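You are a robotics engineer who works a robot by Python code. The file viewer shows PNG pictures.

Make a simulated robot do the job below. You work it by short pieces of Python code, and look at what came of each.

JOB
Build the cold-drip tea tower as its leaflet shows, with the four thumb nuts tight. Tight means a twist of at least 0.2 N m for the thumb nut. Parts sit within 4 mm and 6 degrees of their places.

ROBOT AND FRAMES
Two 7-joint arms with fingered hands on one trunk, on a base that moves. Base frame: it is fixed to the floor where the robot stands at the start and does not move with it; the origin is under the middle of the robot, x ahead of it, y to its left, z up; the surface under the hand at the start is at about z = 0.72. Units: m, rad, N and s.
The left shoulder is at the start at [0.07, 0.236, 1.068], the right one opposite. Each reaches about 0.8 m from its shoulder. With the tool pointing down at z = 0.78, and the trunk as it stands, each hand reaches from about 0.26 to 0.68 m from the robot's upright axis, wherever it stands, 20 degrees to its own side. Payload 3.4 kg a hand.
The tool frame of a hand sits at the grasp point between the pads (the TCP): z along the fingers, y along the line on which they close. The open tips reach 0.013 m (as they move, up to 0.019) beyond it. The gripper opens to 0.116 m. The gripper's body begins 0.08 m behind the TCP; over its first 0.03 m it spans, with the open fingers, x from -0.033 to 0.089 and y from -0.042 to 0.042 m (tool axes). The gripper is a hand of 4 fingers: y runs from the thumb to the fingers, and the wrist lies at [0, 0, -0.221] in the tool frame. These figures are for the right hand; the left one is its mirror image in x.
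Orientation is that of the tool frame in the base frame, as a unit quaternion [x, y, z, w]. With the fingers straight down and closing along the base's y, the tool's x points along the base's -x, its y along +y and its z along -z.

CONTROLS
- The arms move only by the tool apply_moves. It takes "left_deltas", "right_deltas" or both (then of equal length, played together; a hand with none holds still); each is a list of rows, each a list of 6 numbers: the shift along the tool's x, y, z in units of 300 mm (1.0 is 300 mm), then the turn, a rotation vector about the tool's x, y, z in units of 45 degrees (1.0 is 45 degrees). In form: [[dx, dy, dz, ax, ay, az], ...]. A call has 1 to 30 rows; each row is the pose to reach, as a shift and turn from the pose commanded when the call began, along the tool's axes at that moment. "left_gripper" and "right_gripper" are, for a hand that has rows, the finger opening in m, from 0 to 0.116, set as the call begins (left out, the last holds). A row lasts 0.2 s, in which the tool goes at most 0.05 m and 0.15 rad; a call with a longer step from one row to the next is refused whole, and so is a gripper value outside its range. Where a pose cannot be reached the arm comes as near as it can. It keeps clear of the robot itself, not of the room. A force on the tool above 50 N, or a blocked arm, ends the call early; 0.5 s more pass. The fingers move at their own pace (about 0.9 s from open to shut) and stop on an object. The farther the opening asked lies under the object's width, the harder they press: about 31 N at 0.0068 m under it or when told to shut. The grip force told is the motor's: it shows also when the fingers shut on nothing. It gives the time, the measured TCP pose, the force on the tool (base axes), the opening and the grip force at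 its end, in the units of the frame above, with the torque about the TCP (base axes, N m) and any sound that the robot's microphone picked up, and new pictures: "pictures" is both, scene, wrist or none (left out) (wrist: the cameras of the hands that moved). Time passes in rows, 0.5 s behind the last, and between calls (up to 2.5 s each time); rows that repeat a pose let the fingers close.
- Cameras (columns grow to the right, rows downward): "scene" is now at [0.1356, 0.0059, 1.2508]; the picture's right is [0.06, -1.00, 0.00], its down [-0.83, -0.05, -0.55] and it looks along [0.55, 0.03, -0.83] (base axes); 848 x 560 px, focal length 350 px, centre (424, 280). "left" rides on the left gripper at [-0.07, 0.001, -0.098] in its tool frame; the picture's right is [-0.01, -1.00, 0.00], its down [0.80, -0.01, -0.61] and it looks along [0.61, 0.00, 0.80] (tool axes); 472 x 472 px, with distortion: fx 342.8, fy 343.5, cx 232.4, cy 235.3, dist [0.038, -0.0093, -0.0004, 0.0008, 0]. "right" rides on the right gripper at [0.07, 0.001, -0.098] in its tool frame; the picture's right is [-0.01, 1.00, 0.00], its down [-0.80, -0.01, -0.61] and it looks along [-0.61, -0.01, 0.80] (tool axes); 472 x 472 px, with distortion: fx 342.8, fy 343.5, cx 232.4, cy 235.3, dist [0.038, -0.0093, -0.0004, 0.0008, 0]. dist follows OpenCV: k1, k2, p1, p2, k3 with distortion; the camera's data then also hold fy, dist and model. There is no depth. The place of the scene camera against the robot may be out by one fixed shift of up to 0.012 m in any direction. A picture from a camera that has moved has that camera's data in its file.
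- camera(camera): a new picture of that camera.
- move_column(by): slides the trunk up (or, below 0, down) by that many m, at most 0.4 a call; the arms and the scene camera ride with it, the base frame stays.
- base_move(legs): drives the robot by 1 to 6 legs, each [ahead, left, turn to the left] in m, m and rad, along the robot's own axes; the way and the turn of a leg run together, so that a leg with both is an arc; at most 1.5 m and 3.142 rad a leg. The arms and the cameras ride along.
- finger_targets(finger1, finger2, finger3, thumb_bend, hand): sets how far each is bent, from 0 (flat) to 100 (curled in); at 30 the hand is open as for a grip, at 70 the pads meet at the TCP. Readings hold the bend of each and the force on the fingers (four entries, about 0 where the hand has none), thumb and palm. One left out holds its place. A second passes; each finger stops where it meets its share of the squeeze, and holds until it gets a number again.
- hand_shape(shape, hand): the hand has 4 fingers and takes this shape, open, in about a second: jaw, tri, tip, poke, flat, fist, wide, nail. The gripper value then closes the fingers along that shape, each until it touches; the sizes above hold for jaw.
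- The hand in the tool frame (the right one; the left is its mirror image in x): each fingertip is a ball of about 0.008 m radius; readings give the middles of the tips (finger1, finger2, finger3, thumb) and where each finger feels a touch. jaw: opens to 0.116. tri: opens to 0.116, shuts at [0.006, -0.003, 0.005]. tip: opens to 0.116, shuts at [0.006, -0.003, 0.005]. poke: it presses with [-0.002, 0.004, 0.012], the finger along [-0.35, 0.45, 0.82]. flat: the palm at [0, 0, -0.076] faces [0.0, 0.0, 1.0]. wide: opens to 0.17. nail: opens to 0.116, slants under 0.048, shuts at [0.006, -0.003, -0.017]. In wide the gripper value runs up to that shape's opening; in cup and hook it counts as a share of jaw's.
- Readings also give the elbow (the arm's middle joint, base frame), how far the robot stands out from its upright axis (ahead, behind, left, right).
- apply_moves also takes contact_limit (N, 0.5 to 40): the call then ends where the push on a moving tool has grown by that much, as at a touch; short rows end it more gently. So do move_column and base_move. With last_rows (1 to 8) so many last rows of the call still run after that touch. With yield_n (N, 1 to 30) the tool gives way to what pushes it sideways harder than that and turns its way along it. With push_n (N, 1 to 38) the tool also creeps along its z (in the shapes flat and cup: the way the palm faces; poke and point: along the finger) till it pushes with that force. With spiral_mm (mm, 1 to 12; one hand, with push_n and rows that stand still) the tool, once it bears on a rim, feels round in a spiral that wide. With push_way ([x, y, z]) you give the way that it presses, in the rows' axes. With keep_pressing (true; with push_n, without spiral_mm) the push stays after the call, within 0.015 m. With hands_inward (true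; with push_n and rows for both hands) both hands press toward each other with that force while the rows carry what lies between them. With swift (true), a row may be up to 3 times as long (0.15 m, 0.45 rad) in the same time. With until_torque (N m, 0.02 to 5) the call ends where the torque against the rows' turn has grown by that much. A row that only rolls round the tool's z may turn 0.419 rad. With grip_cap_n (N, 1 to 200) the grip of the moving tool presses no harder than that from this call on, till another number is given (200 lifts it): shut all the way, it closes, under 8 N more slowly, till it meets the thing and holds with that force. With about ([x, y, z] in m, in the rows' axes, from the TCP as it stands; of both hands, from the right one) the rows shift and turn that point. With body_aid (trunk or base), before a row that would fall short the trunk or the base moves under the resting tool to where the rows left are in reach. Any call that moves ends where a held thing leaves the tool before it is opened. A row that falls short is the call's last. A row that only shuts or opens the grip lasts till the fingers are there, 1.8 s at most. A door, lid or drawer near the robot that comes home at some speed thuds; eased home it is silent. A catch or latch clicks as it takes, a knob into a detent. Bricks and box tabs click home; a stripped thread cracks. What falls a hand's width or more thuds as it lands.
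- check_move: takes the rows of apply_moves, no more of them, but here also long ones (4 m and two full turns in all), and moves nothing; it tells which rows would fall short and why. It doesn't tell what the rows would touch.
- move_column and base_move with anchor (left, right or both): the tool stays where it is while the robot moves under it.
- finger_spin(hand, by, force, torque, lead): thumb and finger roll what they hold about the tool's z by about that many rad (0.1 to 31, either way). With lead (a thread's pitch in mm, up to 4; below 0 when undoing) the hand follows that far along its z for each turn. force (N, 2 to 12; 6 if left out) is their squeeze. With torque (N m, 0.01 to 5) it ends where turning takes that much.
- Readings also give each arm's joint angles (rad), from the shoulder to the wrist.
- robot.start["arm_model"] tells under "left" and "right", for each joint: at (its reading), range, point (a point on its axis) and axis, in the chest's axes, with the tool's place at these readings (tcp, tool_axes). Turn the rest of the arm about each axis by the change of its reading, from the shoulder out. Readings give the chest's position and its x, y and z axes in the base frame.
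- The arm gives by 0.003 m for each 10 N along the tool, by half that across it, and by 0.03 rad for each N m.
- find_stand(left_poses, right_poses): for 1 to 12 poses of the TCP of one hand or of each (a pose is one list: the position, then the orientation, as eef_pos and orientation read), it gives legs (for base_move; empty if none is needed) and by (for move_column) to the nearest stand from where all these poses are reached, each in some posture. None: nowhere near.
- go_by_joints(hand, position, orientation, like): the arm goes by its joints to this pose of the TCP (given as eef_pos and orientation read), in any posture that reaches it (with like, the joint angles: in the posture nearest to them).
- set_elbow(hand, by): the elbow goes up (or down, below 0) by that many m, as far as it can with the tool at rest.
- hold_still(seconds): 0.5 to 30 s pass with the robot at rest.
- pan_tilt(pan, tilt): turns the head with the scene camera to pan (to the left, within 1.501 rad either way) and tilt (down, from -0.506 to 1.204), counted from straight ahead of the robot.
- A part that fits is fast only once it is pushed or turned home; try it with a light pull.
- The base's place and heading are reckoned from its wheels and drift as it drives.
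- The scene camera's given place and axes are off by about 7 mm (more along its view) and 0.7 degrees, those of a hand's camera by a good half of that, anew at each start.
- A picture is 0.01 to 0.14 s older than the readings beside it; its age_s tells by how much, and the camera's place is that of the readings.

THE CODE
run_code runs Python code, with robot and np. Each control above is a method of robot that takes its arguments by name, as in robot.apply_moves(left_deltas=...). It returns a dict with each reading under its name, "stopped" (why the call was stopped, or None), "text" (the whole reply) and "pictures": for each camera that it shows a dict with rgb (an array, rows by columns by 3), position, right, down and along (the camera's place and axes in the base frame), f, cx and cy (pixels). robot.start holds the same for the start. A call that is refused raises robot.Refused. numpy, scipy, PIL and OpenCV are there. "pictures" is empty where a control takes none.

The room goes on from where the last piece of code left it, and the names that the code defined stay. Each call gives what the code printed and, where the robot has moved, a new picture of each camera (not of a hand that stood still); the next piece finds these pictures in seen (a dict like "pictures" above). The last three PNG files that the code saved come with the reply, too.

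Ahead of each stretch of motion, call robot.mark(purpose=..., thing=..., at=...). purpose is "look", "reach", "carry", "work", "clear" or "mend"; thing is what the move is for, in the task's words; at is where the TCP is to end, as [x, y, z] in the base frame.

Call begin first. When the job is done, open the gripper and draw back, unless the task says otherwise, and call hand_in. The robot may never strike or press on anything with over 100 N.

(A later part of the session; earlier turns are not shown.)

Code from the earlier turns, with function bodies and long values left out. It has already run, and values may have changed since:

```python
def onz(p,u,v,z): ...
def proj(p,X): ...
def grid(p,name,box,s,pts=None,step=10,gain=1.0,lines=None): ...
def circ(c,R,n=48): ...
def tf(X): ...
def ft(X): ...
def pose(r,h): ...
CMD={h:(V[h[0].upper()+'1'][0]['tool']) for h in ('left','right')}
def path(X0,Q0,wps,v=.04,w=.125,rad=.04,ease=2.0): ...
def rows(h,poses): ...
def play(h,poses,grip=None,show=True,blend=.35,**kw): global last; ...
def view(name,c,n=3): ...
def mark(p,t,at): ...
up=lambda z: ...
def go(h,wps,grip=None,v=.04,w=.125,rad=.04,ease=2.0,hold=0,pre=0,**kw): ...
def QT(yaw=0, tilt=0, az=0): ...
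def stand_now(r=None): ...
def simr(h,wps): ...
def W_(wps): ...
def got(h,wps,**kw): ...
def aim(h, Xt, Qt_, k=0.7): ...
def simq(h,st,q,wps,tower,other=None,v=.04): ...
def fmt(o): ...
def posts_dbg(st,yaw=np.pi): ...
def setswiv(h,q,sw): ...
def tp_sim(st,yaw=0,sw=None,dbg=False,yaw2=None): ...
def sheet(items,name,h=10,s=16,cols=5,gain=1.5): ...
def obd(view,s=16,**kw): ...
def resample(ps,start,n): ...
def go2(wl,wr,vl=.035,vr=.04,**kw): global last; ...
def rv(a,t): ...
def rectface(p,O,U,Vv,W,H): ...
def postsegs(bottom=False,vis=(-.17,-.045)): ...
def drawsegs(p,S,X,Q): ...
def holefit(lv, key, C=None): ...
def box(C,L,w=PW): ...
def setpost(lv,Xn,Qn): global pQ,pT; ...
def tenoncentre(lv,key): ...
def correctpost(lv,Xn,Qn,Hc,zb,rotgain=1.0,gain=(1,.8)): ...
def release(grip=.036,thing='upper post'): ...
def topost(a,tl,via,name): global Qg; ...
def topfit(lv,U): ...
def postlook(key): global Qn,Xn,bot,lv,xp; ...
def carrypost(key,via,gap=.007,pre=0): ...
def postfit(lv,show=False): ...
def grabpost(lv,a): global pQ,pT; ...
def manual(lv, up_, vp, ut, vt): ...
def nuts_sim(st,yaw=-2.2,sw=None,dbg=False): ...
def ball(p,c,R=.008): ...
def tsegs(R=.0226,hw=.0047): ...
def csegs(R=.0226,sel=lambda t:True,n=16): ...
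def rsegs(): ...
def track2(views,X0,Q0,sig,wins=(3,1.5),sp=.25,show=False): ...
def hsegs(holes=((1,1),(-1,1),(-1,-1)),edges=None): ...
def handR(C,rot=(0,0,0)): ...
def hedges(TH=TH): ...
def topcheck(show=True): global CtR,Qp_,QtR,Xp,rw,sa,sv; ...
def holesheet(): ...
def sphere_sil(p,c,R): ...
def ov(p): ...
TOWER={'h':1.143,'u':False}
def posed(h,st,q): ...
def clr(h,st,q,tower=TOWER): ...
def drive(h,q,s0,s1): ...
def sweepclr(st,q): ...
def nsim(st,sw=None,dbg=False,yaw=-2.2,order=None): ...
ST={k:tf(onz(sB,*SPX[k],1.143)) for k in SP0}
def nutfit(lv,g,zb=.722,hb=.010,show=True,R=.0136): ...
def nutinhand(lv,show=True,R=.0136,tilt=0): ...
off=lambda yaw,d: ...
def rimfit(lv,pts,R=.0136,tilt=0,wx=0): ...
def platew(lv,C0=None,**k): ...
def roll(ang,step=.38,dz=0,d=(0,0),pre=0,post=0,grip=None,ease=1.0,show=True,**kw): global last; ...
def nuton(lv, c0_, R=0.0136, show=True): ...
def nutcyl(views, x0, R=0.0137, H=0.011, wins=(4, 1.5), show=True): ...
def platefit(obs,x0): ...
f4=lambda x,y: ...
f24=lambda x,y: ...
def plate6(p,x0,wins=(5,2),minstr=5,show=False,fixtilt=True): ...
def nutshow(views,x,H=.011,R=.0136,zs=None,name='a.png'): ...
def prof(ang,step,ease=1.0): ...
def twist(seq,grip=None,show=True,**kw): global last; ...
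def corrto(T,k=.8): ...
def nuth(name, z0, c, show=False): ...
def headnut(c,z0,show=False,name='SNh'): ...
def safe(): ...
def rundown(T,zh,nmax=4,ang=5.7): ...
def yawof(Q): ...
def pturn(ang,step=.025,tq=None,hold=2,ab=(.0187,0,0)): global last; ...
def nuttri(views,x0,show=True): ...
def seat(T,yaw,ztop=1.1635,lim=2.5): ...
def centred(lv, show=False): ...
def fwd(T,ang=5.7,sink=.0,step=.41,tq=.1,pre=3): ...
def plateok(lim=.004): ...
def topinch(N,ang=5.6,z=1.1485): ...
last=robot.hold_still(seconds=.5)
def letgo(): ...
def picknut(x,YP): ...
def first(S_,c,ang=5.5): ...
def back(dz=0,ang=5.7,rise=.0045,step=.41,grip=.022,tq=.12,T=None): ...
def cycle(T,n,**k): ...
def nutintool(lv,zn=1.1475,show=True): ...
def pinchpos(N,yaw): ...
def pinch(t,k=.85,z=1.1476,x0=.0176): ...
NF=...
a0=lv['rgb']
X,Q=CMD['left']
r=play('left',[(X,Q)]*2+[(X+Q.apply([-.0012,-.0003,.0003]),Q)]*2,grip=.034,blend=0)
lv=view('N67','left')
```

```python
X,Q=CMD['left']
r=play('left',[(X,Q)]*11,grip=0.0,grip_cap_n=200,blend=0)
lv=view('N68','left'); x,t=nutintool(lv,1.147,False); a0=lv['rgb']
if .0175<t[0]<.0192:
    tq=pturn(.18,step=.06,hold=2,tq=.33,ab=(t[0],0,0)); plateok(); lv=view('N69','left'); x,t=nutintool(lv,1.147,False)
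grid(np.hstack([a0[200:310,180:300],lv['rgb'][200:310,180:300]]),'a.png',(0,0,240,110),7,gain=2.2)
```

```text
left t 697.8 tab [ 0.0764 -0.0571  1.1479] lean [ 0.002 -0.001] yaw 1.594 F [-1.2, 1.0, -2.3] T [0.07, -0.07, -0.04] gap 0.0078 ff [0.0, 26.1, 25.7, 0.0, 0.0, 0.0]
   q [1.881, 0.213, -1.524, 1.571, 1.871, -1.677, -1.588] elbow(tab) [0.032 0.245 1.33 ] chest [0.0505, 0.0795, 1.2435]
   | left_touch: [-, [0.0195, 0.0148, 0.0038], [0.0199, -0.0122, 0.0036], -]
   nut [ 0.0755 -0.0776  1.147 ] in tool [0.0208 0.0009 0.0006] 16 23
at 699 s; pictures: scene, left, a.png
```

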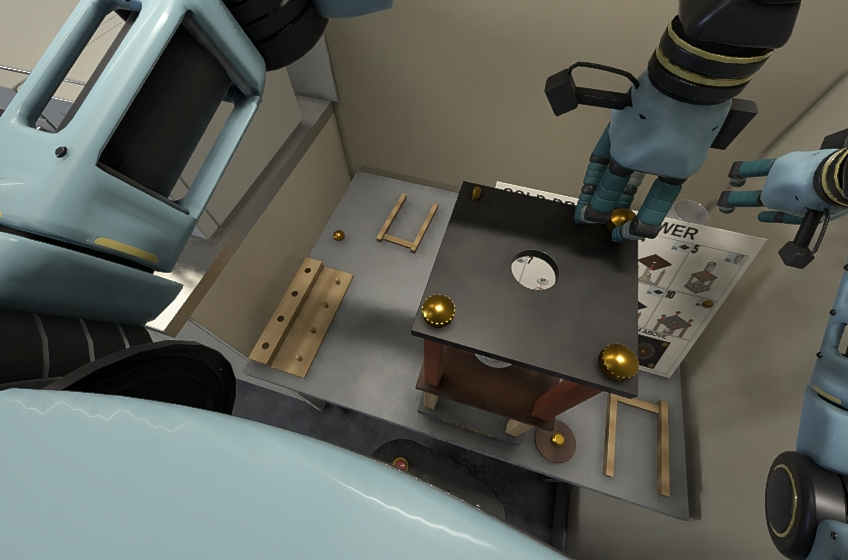

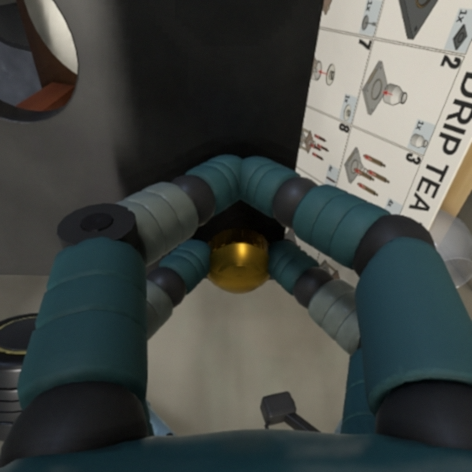

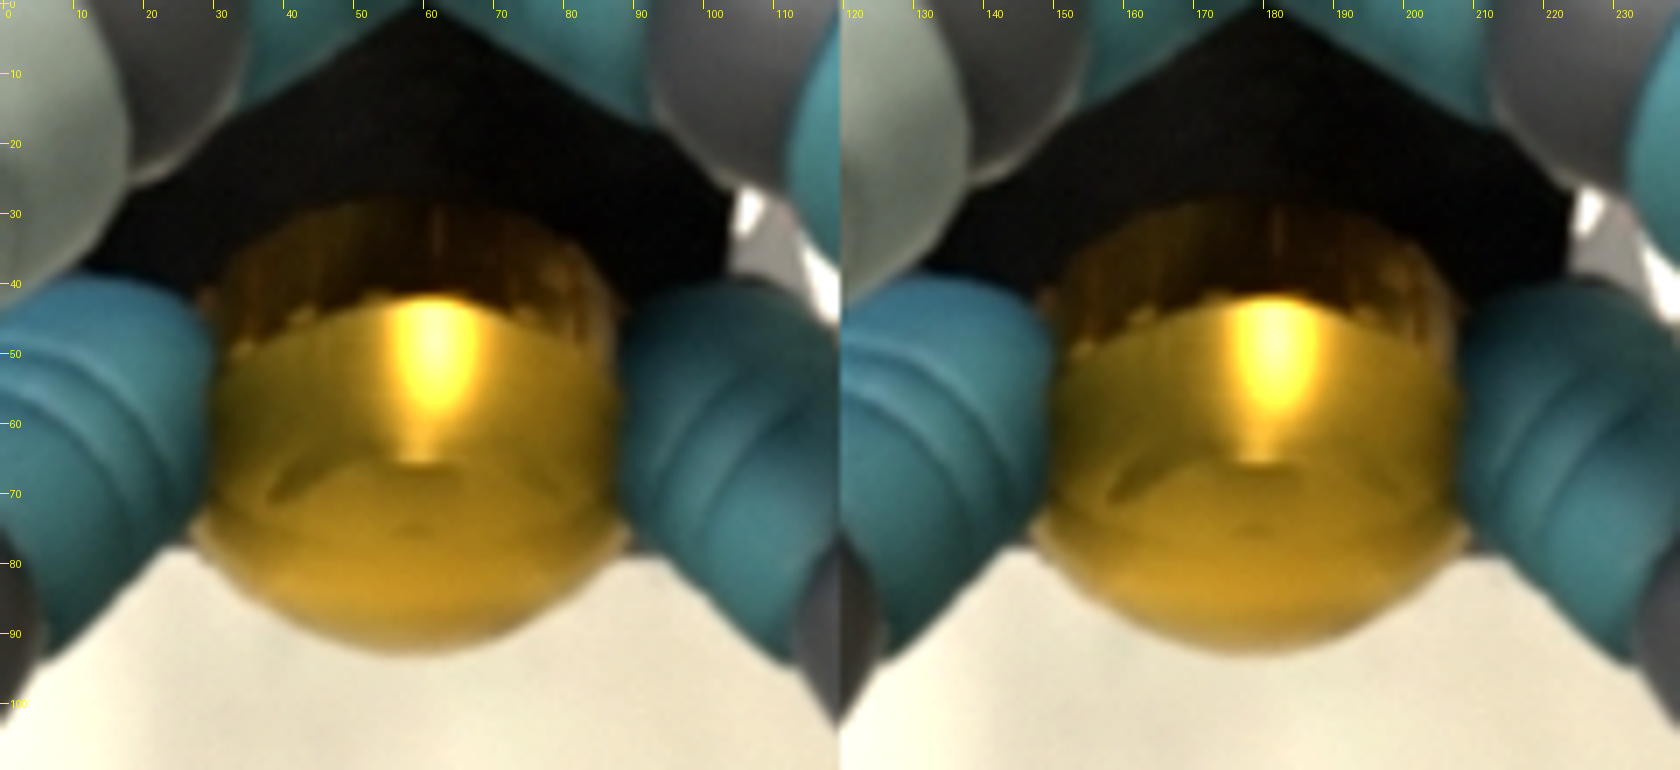

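```python
r=letgo(); plateok()
g=np.array([.2387,.405,.7355]); YP=-2.3; y0=yawof(CMD['left'][1])-2*np.pi
w=[([.13,.12,1.185],QT(y0+.6)),([.19,.27,1.10],QT(y0+1.3)),([.228,.38,.88],QT(YP-.3)),(g+up(.045),QT(YP))]
q=simr('left',w); simq('left',stand_now(),q,[(g,QT(YP))],TOWER)[1]
print(fmt(simq('left',stand_now(),q,[(g,QT(YP))],TOWER)[1]))
ps=path(*CMD['left'],W_(w+[(g,QT(YP))]),v=.05,w=.15); print(robot.check_move(left_deltas=rows('left',ps))['text'])
```

```text
left t 701.7 tab [ 0.0746 -0.0574  1.1826] lean [ 0.    -0.003] yaw 1.594 F [0.1, 0.6, 1.2] T [-0.03, -0.02, 0.0] gap 0.0425 ff [0.0, 0.1, 0.1, 0.0, 0.0, 0.1]
   q [1.927, 0.194, -1.471, 1.511, 1.911, -1.749, -1.602] elbow(tab) [0.027 0.24  1.342] chest [0.0503, 0.0792, 1.2435]
   plate [ 0.0001 -0.0016  1.1302  0.0007]
sim err 0.000 jl 0.21 sw 0.42 E [-0.02  0.42  1.17] q [ 1.2   0.87 -1.86  0.89  1.75 -0.98 -0.58] {'counter': 0.038, 'micro': 0.027}
err 0.000 jl 0.59 counter 0.038
every row is in reach
left fingertips at the last pose, as now bent (base frame): [[0.669, 0.338, 0.73], [0.698, 0.363, 0.73], [0.66, 0.407, 0.73], [0.631, 0.383, 0.731]]
at 702 s; pictures: scene, left
```

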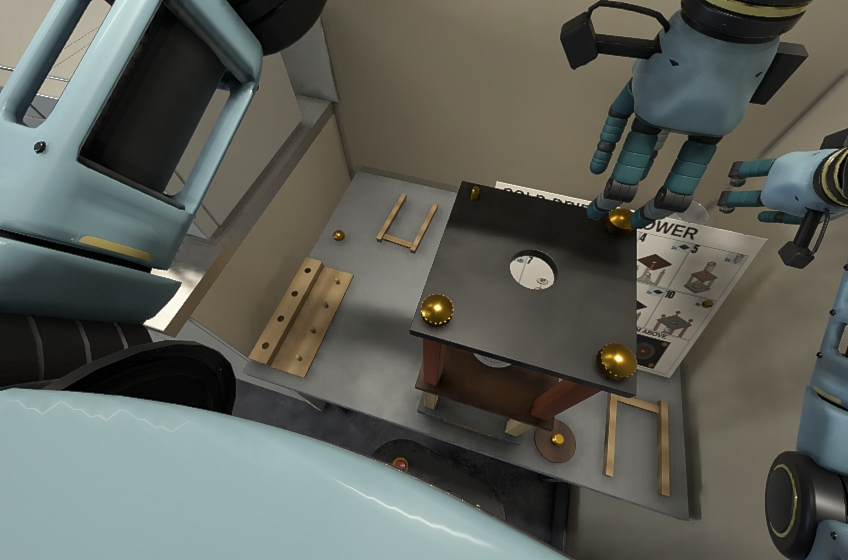

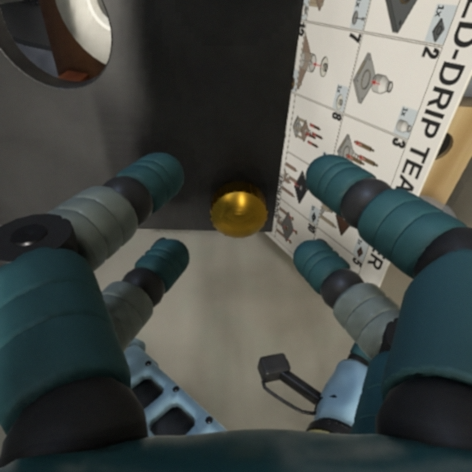

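```python
mark('reach','thumb nut',ft(g))
r=got('left',w,grip=.026,w=.145,v=.045,rad=.05)
lv=view('N70','left'); x=nutfit(lv,g,zb=.7238,hb=.0105,R=.0138)
```

```text
left t 706.7 tab [0.2388 0.4027 0.7794] lean [-0.001 -0.003] yaw -2.298 F [-0.8, -0.6, -0.2] T [-0.01, 0.01, -0.02] gap 0.0261 ff [0.1, 0.0, 0.1, 0.0, 0.0, 0.0]
   q [1.175, 0.866, -1.808, 0.888, 1.719, -0.99, -0.569] elbow(tab) [-0.023  0.412  1.164] chest [0.0503, 0.0809, 1.2472]
nut [0.2419 0.4049] res [0.  0.1 0.1 0.1 0.1 0.  0.1 0.  0.1 0.  0.1]
at 707 s; pictures: scene, left, a.png
```

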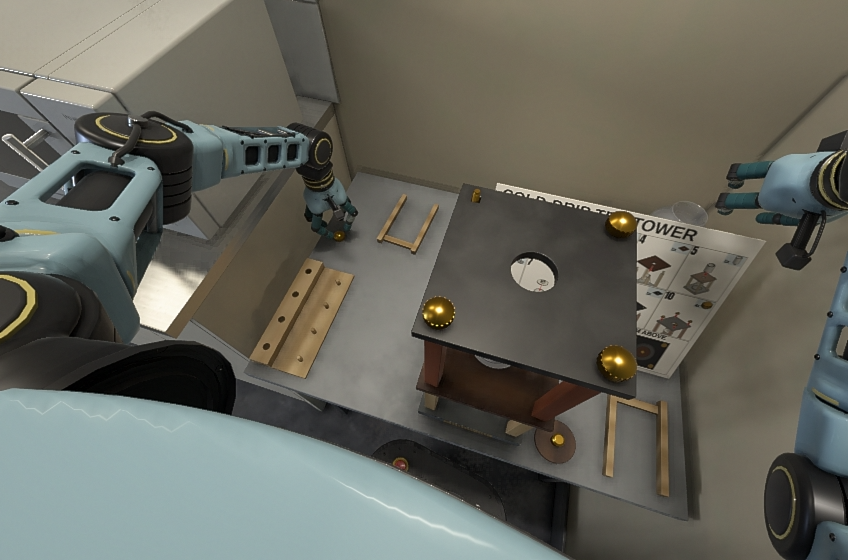

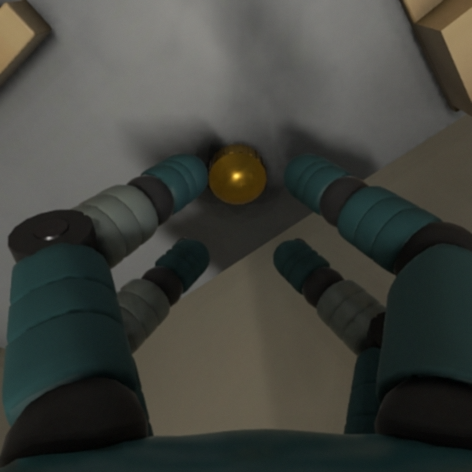

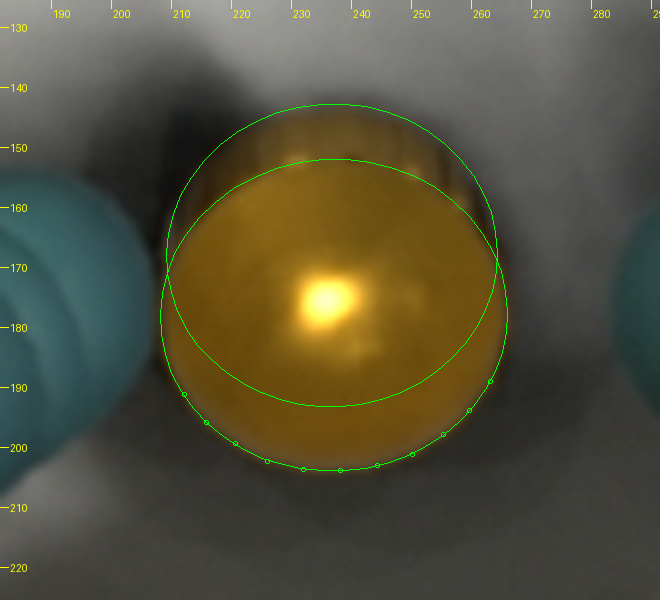

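```python
lv=picknut([.2412,.405],YP)
```

```text
left t 708.4 tab [0.2407 0.4053 0.7339] lean [ 0.    -0.004] yaw -2.298 F [-0.5, -0.8, 0.4] T [-0.02, 0.01, 0.01] gap 0.0261 ff [0.0, 0.0, 0.1, 0.0, 0.0, 0.0]
   q [1.04, 0.684, -1.735, 0.552, 1.799, -0.958, -0.747] elbow(tab) [-0.013  0.375  1.128] chest [0.0503, 0.0808, 1.2472]
nut [0.2409 0.4042] res [0.6 0.2 0.  0.1 0.  0.  0.  0.1 0.6 0.2 0.2]
left t 711.1 tab [0.2409 0.4043 0.7343] lean [-0.001 -0.003] yaw -2.298 F [-0.1, -0.5, -0.5] T [0.01, -0.02, -0.03] gap 0.0 ff [0.0, 0.0, 0.0, 0.0, 0.0, 0.0]
   q [1.045, 0.703, -1.742, 0.593, 1.787, -0.953, -0.724] elbow(tab) [-0.015  0.378  1.126] chest [0.0504, 0.0809, 1.2472]
   nut outline u (np.int64(202), np.int64(279)) offset mm -0.5
at 711 s; pictures: scene, left, a.png
```

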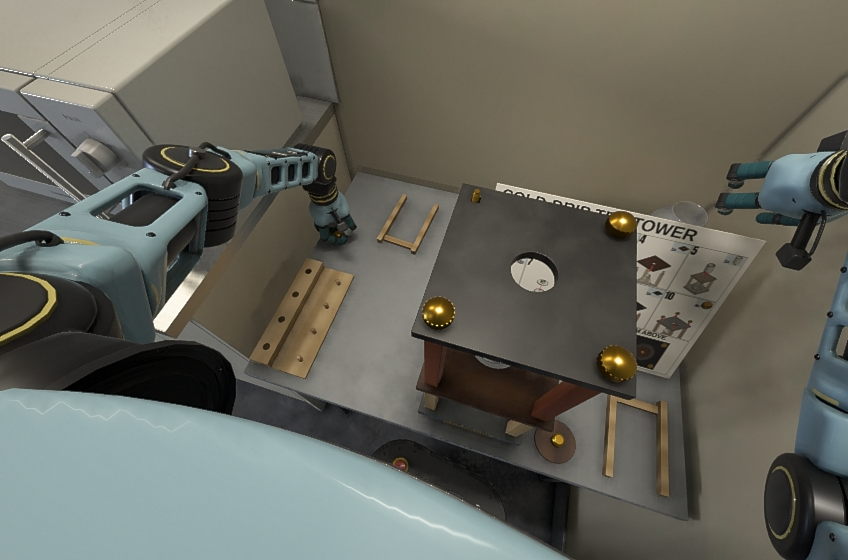

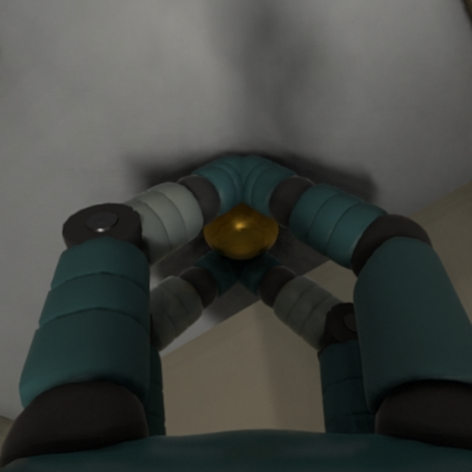

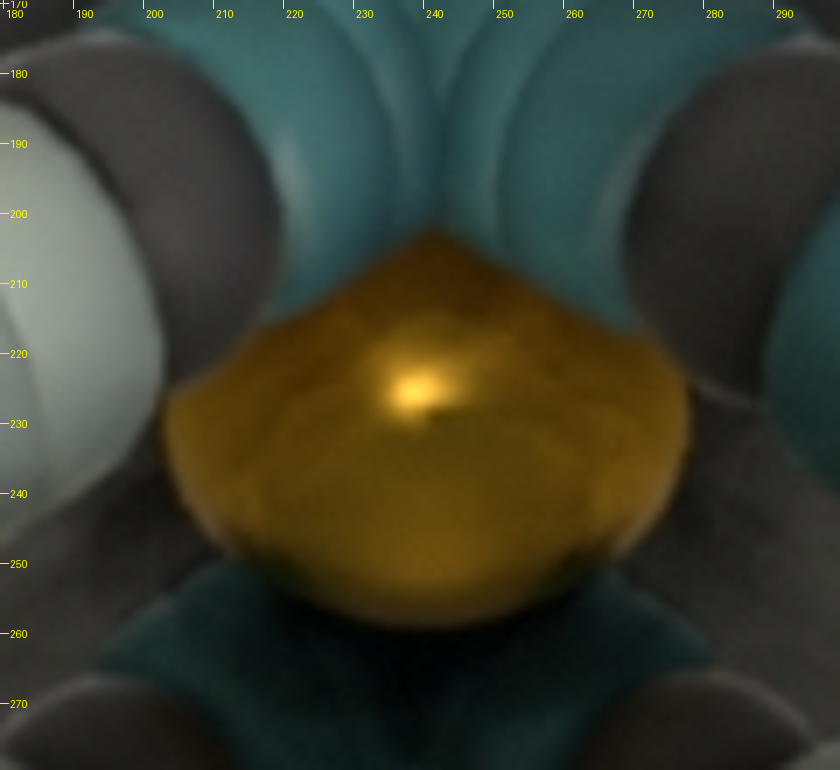

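```python
YS=-.42; hv=ST['FL']+[-.002,.04,.036]
w=[([.235,.398,.80],QT(YP+.05)),([.19,.29,1.0],QT(-1.55)),([.12,.2,1.18],QT(-.85)),(hv,QT(YS))]
simr('left',w)
mark('carry','thumb nut',ft(ST['FL']+up(.008)))
r=got('left',w,v=.04,rad=.05,w=.14,ease=2.5)
lv=view('N73','left'); sv=view('SN73','scene'); centred(lv)
u,v=proj(lv,ft(ST['FL']))[0]; grid(lv,'a.png',(int(u)-40,int(v)-40,int(u)+40,int(v)+40),9,gain=1.6,step=5,lines=[proj(lv,circ(ft(ST['FL']+up(dz)),R)) for dz,R in((.001,.003),(-.012,.004))])
grid(lv,'b.png',(180,170,300,280),7,gain=1.7)
```

```text
sim err 0.000 jl 0.19 sw 0.12 E [-0.02  0.4   1.34] q [ 2.01  0.81 -1.56  1.99  1.99 -1.74  2.52] {'counter': 0.041, 'micro': 0.028}
left t 715.9 tab [0.0718 0.114  1.1795] lean [-0.003  0.005] yaw -0.422 F [0.2, 0.2, -0.6] T [-0.05, -0.01, 0.04] gap 0.0 ff [0.1, 0.0, 0.1, 0.0, 0.0, 0.1]
   q [2.011, 0.799, -1.553, 1.986, 1.988, -1.749, 2.522] elbow(tab) [-0.014  0.401  1.337] chest [0.0495, 0.0795, 1.2481]
   nut outline u (np.int64(203), np.int64(276)) offset mm -0.9
at 716 s; pictures: scene, left, a.png, b.png
```

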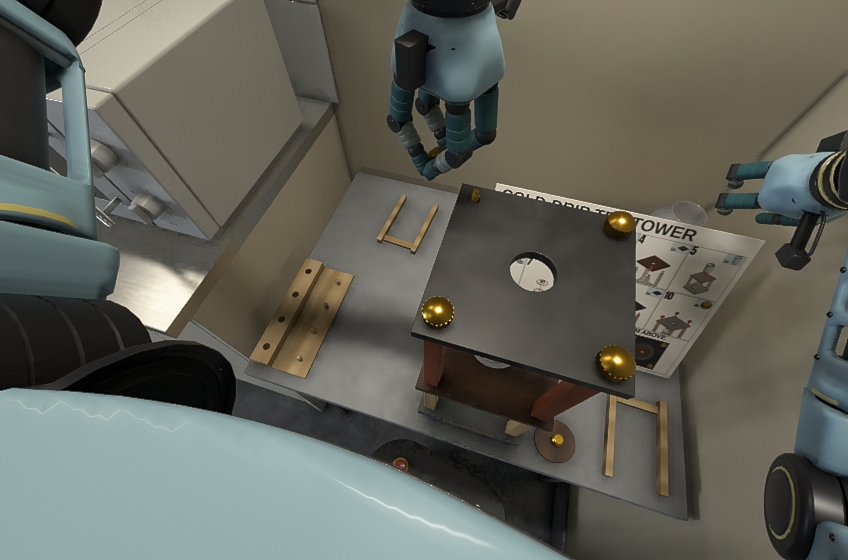

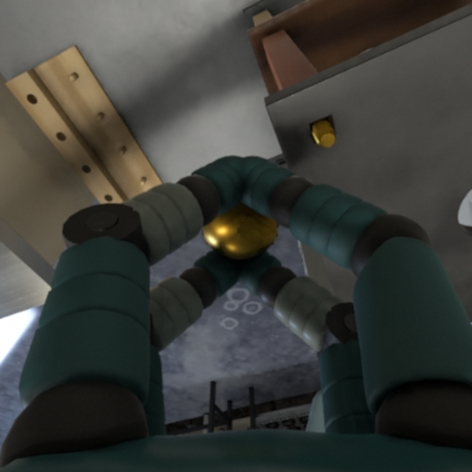

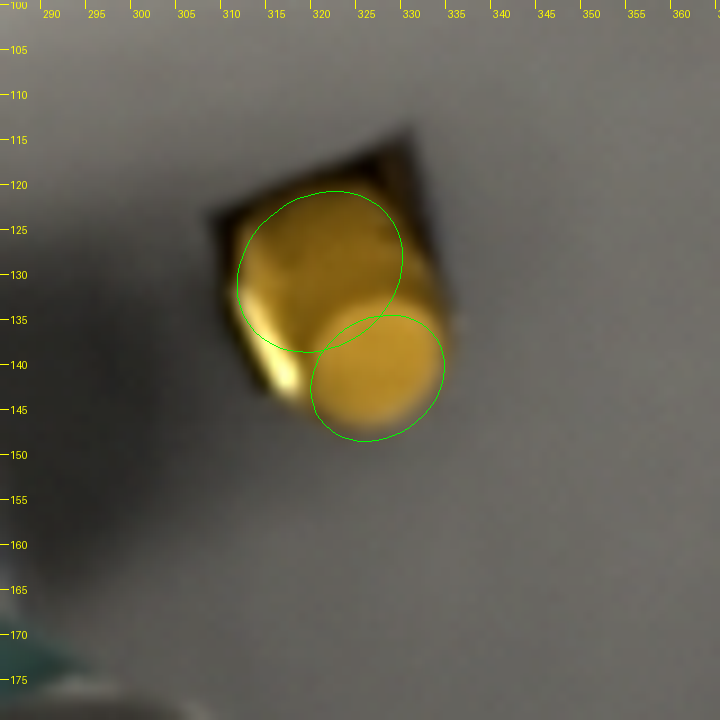

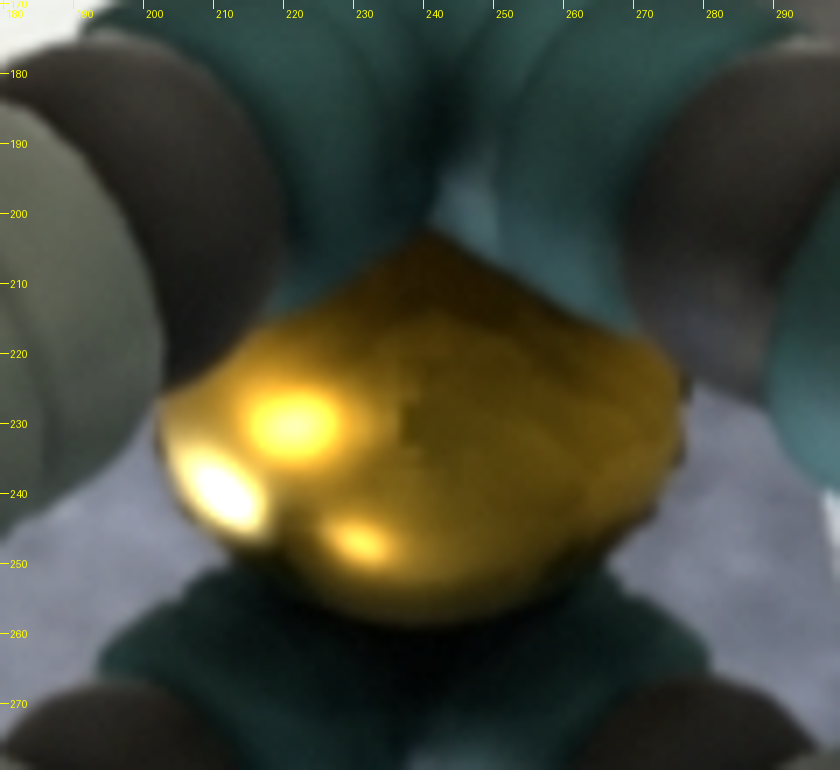

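```python
S_=tf(onz(lv,327.4,139.8,1.1443)); c=rimfit(lv,[(202,229),(204,239),(211,248),(222,255.3),(239.5,259),(258,255),(271,245),(277.3,230)],R=.0138,wx=2)
T_=S_-QT(YS).apply([c[0],c[1],0]); T_[2]=1.15; print(S_.round(4),T_.round(4))
r=seat(T_,YS)
lv=view('N74','left'); centred(lv); plateok(); zc=pose(last,'left')[0][2]
if r['stopped'] and 1.1475<zc<1.1535:
    mark('work','thumb nut',ft([*S_[:2],1.148])); r=first(S_,c); lv=view('N75','left'); centred(lv,True); plateok()
```

```text
tilt 0 c [ 0.      0.0009 -0.0012] [-0.1   0.01 -0.15 -0.04  0.14  0.1  -0.09 -0.2   0.03]
[0.0755 0.0741 1.1443] [0.0751 0.0732 1.15  ]
left t 717.5 tab [0.0751 0.0734 1.1644] lean [0. 0.] yaw -0.414 F [-0.4, 0.4, -0.8] T [-0.01, -0.02, -0.03] gap 0.0 ff [0.0, 0.0, 0.0, 0.1, 0.0, 0.0]
   q [2.005, 0.67, -1.595, 1.925, 1.974, -1.677, 2.58] elbow(tab) [0.002 0.368 1.341] chest [0.0514, 0.0789, 1.2448]
   offset [ 0.     -0.0002  0.    ]
left t 721.0 tab [0.075  0.0737 1.1504] lean [-0.    -0.002] yaw -0.414 F [-2.0, -0.5, -0.1] T [-0.01, 0.01, 0.02] gap 0.0 ff [0.1, 0.0, 0.0, 0.1, 0.1, 0.0]
   q [1.979, 0.677, -1.609, 1.948, 1.946, -1.653, 2.587] elbow(tab) [0.002 0.369 1.335] chest [0.0511, 0.0789, 1.2448]
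   | stopped in row 15 (left hand): the force on the tool changed by as much as was asked; the commanded pose now lies on the row's line, as far along as the tool got
   nut outline u (np.int64(203), np.int64(279)) offset mm -0.4
   plate [ 0.0001 -0.0014  1.1302 -0.0009]
t 724.8 [0.0755 0.0713 1.1475] lean [-0.001 -0.002] dJ7 5.45 J7 -2.86 F [-1.1, -0.1, 2.0] T [-0.01, 0.01, 0.06] ff [0.0, 0.1, 0.0, 0.0] |  []
   nut outline u (np.int64(201), np.int64(279)) offset mm -0.7
   plate [ 0.0002 -0.0014  1.1304  0.0002]
at 725 s; pictures: scene, left, a.png
```

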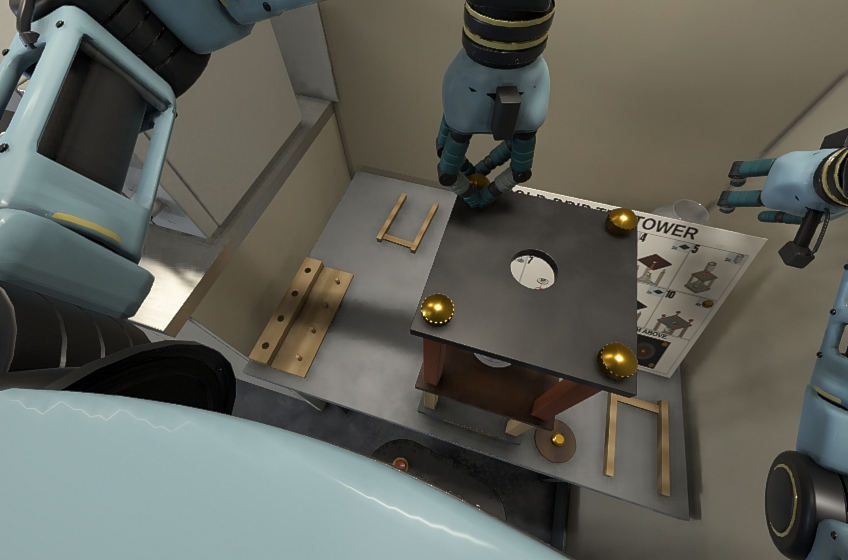

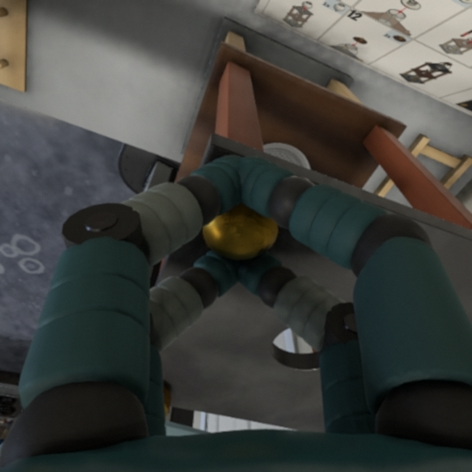

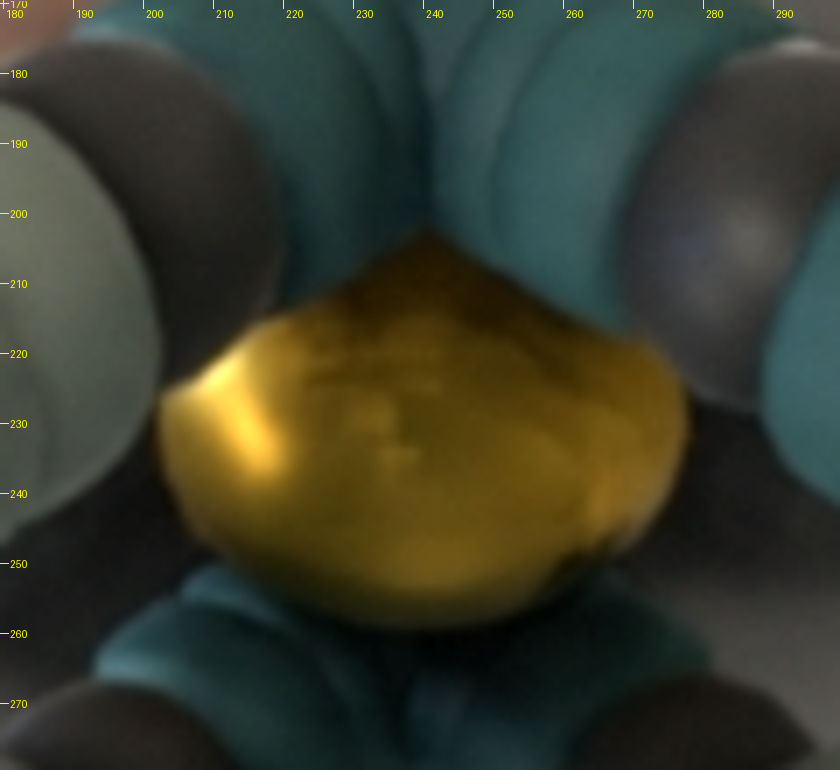

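```python
T_=np.array([.0754,.0738,1.1485])
ok=cycle(T_,3); print(ok)
lv=view('N76','left'); centred(lv,True)
```

```text
t 729.0 [0.0763 0.0757 1.1493] lean [0. 0.] dJ7 -5.57 J7 2.71 F [0.7, 0.1, 0.4] T [0.04, -0.03, -0.01] ff [0.0, 0.0, 0.1, 0.0] |  []
   plate [ 0.0001 -0.0016  1.1301 -0.0005]
t 733.1 [0.0758 0.0731 1.1472] lean [-0.001 -0.002] dJ7 5.57 J7 -2.86 F [-1.1, -0.4, 0.3] T [0.02, -0.01, 0.05] ff [0.0, 0.0, 0.1, 0.0] |  []
   nut outline u (np.int64(204), np.int64(281)) offset mm 0.2
   plate [ 0.0006 -0.0016  1.1306 -0.0021]
t 737.4 [0.0754 0.0744 1.1487] lean [-0.002 -0.002] dJ7 -5.57 J7 2.71 F [-0.8, 0.7, -0.1] T [-0.03, 0.02, -0.01] ff [0.1, 0.0, 0.1, 0.0] |  []
   plate [ 0.0001 -0.0016  1.1303 -0.0025]
t 742.3 [0.0766 0.0733 1.1481] lean [ 0.007 -0.004] dJ7 5.57 J7 -2.86 F [-1.4, -0.2, 0.2] T [0.01, 0.0, 0.0] ff [0.1, 0.0, 0.0, 0.1] |  []
   nut outline u (np.int64(205), np.int64(281)) offset mm 0.4
   plate [ 0.0011 -0.0016  1.13   -0.0049]
t 746.6 [0.0755 0.0729 1.1506] lean [ 0.002 -0.004] dJ7 -5.57 J7 2.71 F [0.0, -0.3, 0.6] T [0.01, 0.0, 0.01] ff [0.1, 0.0, 0.0, 0.1] |  []
   plate [ 0.0002 -0.0016  1.1303 -0.0018]
t 750.7 [0.0741 0.0746 1.1461] lean [0. 0.] dJ7 5.57 J7 -2.85 F [0.3, 1.2, -0.3] T [0.0, 0.02, 0.0] ff [0.0, 0.1, 0.0, 0.0] |  []
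   nut outline u (np.int64(209), np.int64(286)) offset mm 2.0
   plate [ 0.0007 -0.002   1.1302 -0.0028]
True
   nut outline u (np.int64(209), np.int64(286)) offset mm 2.0
at 751 s; pictures: scene, a.png
```

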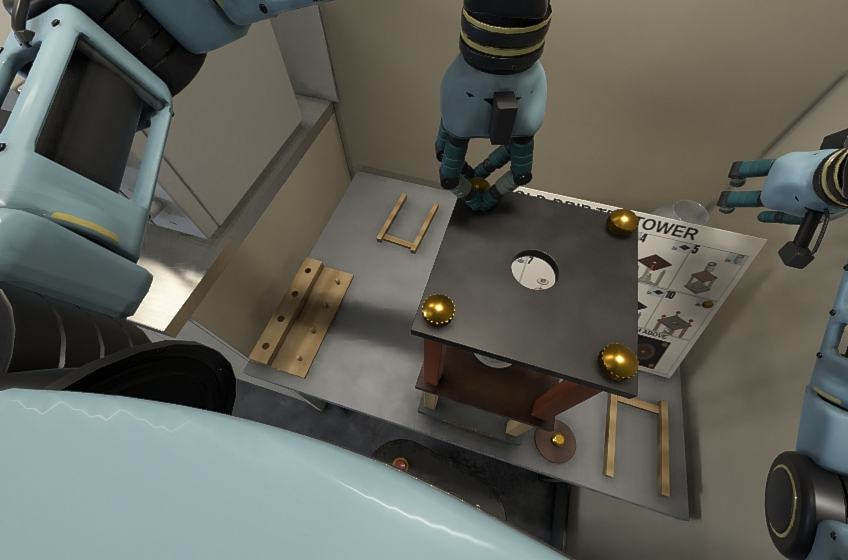

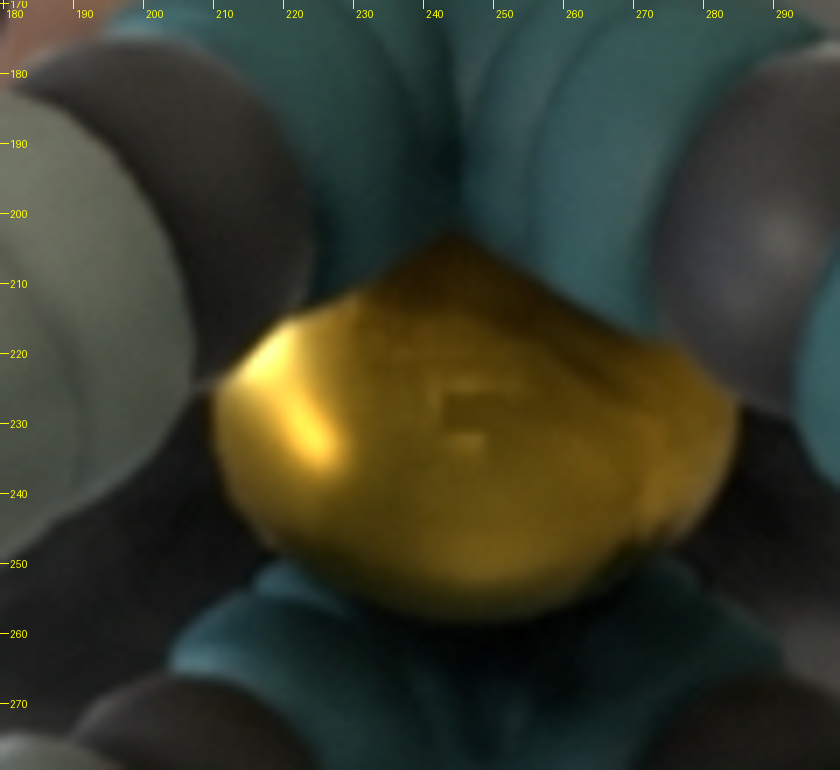

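```python
r=topinch(T_,ang=5.7,z=1.1475); plateok(); lv=view('N77','left'); x,t=nutintool(lv,1.1475)
```

```text
t 755.4 [0.0948 0.07   1.1485] lean [ 0.002 -0.002] dJ7 -5.51 J7 2.66 F [-0.8, -0.4, -0.3] T [0.02, -0.01, 0.04] ff [0.0, 0.1, 0.0, 0.0] |  []
   plate [ 0.0003 -0.0016  1.1303 -0.0016]
   nut [0.0752 0.0735 1.1475] in tool [ 0.0193 -0.0001  0.0011] 19 23
at 755 s; pictures: scene, left, q.png, a.png
```

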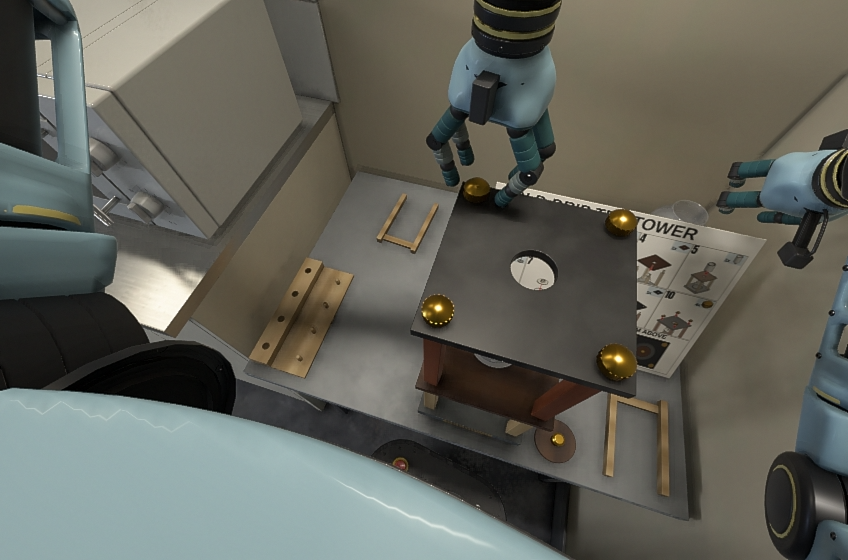

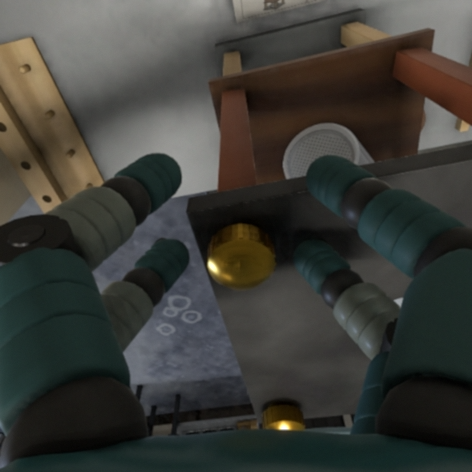

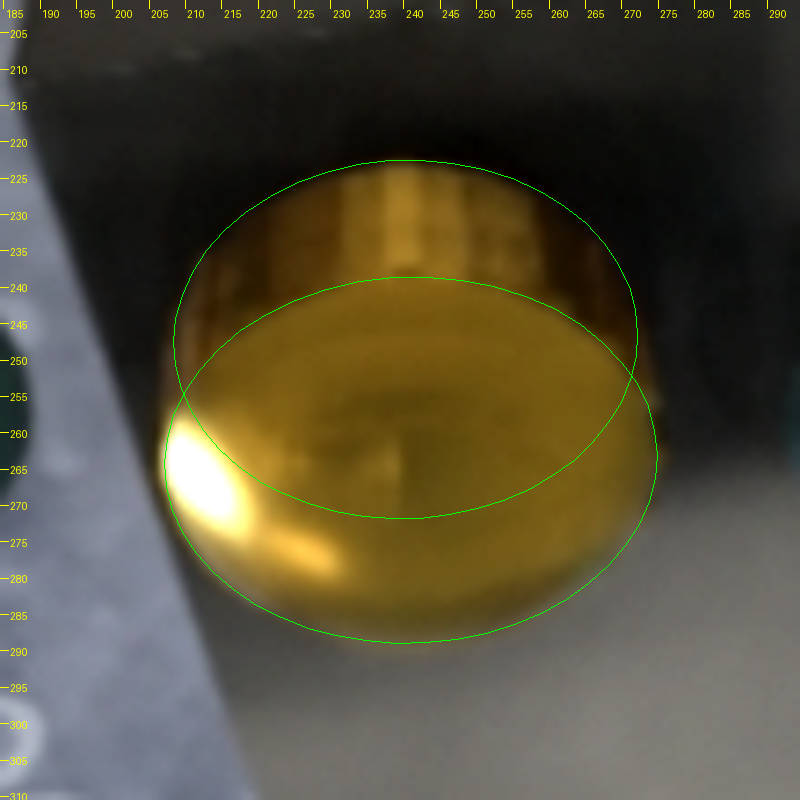

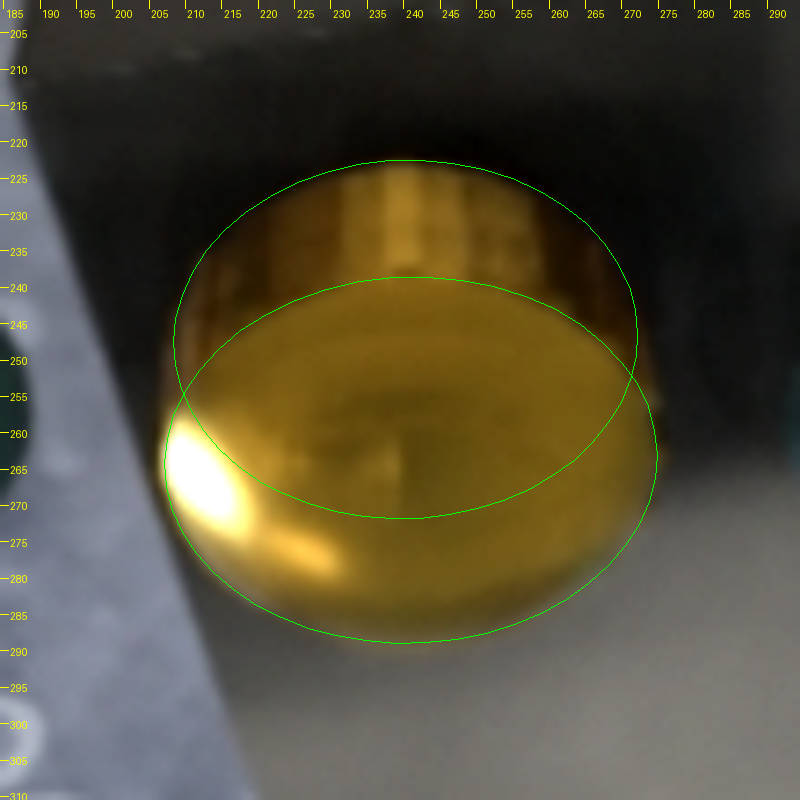

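```python
X,Q=CMD['left']
r=play('left',[(X+Q.apply([.0008,0,.0005]),Q)]*9,grip=0.0,grip_cap_n=200,blend=0)
lv=view('N78','left'); x,t=nutintool(lv,1.1475,False); grid(lv['rgb'][200:310,180:300],'a.png',(0,0,120,110),7,gain=2.2)
```

```text
left t 762.1 tab [0.0934 0.068  1.1471] lean [ 0.002 -0.002] yaw -0.219 F [-0.1, -0.1, -1.8] T [0.02, 0.03, 0.02] gap 0.0084 ff [0.1, 27.7, 27.7, 0.1, 0.0, 0.0]
   q [2.204, 0.614, -1.887, 1.878, 2.075, -1.489, 2.662] elbow(tab) [-0.011  0.356  1.381] chest [0.0495, 0.0796, 1.244]
   | left_touch: [-, [0.0189, 0.0124, 0.0044], [0.0183, -0.0132, 0.0042], -]
   nut [0.0755 0.0726 1.1475] in tool [ 0.0177  0.0004 -0.0004] 12 23
at 763 s; pictures: scene, left, a.png
```

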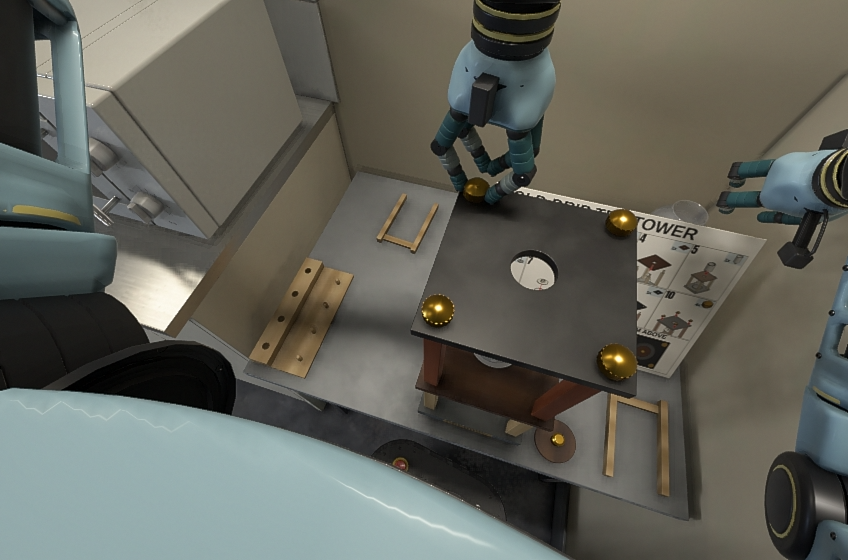

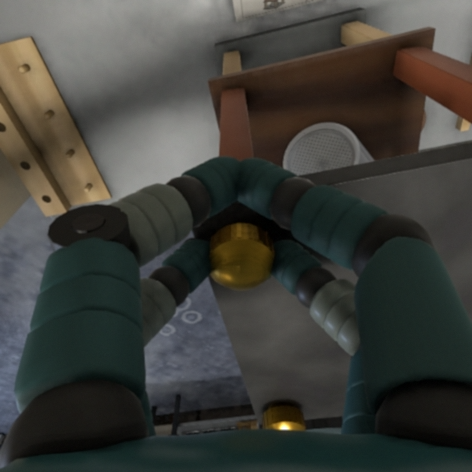

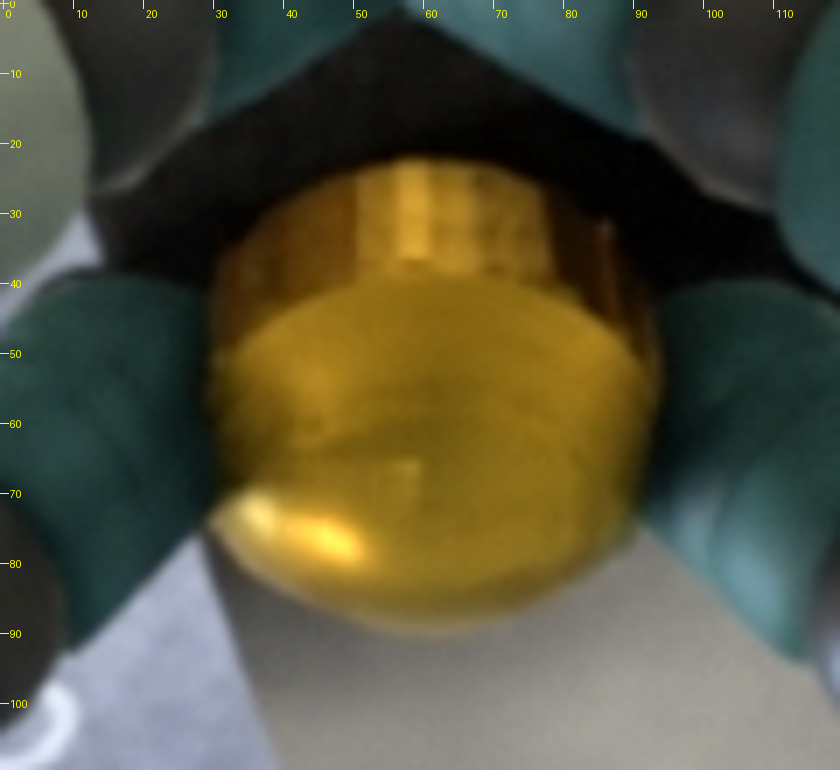

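```python
tq=pturn(3.3,step=.115,tq=.1,hold=0,ab=(.018,0,0)); plateok(); x,t=nutintool(view('N79','left'),1.147,False)
if not last['stopped']:
    tq=pturn(1.6,step=.08,tq=.14,hold=0,ab=(.018,0,0)); plateok(); x,t=nutintool(view('N80','left'),1.147,False)
```

```text
left t 771.4 tab [0.0592 0.0786 1.1469] lean [-0.    -0.004] yaw 2.769 F [-0.3, -0.1, -2.4] T [0.0, 0.01, 0.05] gap 0.0082 ff [0.0, 28.1, 27.9, 0.0, 0.0, 0.1]
   q [1.885, 0.714, -1.496, 2.026, 1.908, -1.709, -0.45] elbow(tab) [0.004 0.377 1.318] chest [0.0501, 0.0798, 1.2464]
   | left_touch: [-, [0.0194, 0.0125, 0.0039], [0.0175, -0.0125, 0.0039], -]
   turned -2.988 meanF None
   twist about the nut 0.054
   plate [ 0.0004 -0.0017  1.1301 -0.0027]
   nut [0.076  0.0724 1.147 ] in tool [0.0184 0.0002 0.0003] 13 23
left t 779.9 tab [0.0696 0.0904 1.1477] lean [-0.002  0.004] yaw 1.807 F [1.0, -0.1, -2.0] T [0.03, 0.01, 0.11] gap 0.0082 ff [0.0, 27.6, 28.5, 0.1, 0.1, 0.0]
   q [1.81, 0.738, -1.428, 2.009, 1.862, -1.768, -1.443] elbow(tab) [0.003 0.383 1.303] chest [0.0516, 0.0794, 1.2463]
   | left_touch: [-, [0.0187, 0.013, 0.0036], [0.0182, -0.0133, 0.0038], -]
   | stopped in row 13 (left hand): the torque grew by the amount asked; the commanded pose is now the measured one
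   turned 0.961 meanF None
   twist about the nut 0.092
   plate [-0.0005 -0.0014  1.1304 -0.0001]
   nut [0.0749 0.0732 1.147 ] in tool [ 0.0186 -0.0001  0.0006] 15 24
at 783 s; pictures: scene, left
```

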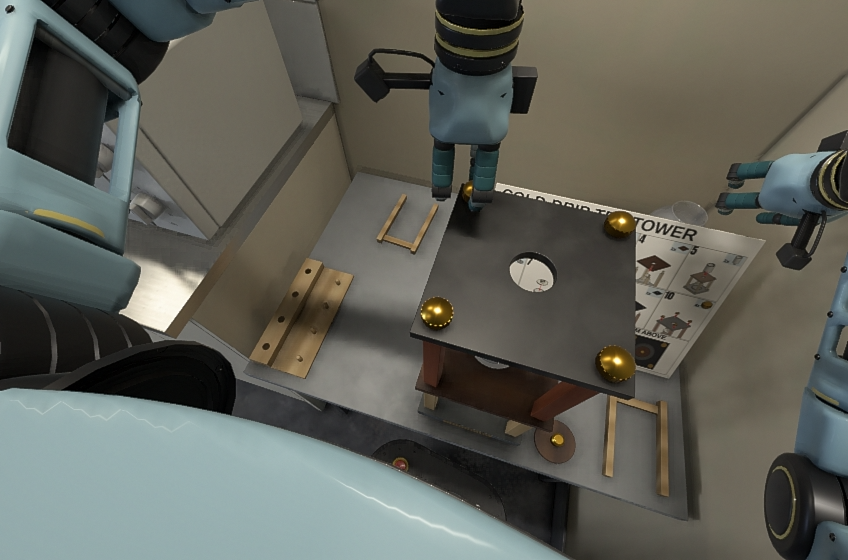

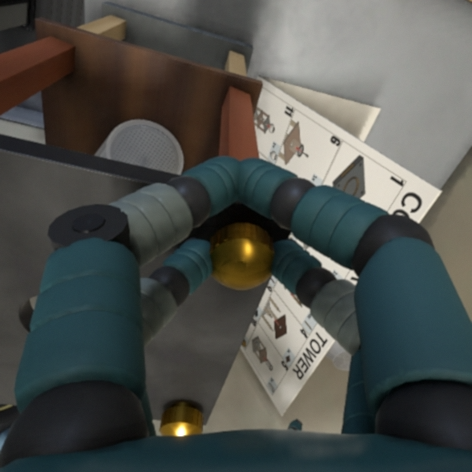

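```python
tq=pturn(.40,step=.08,hold=2,ab=(.018,0,0)); plateok(); lv=view('N81','left'); x,t=nutintool(lv,1.147,False); grid(lv['rgb'][200:310,180:300],'a.png',(0,0,120,110),7,gain=2.2)
```

```text
left t 786.3 tab [0.0784 0.0905 1.1465] lean [0.003 0.003] yaw 1.410 F [0.7, -1.1, -2.1] T [0.02, 0.0, 0.29] gap 0.0082 ff [0.0, 28.5, 29.6, 0.0, 0.0, 0.0]
   q [1.766, 0.73, -1.388, 1.986, 1.831, -1.796, -1.854] elbow(tab) [0.011 0.38  1.296] chest [0.0515, 0.0794, 1.2462]
   | left_touch: [-, [0.0182, 0.0138, 0.0039], [0.0189, -0.0134, 0.0036], -]
   turned 0.397 meanF [1.04, -1.52, -2.11]
   twist about the nut 0.264
   plate [-0.0006 -0.001   1.1303 -0.0031]
   nut [0.0752 0.0733 1.147 ] in tool [ 0.0181 -0.0004 -0.    ] 15 21
at 789 s; pictures: scene, left, a.png
```

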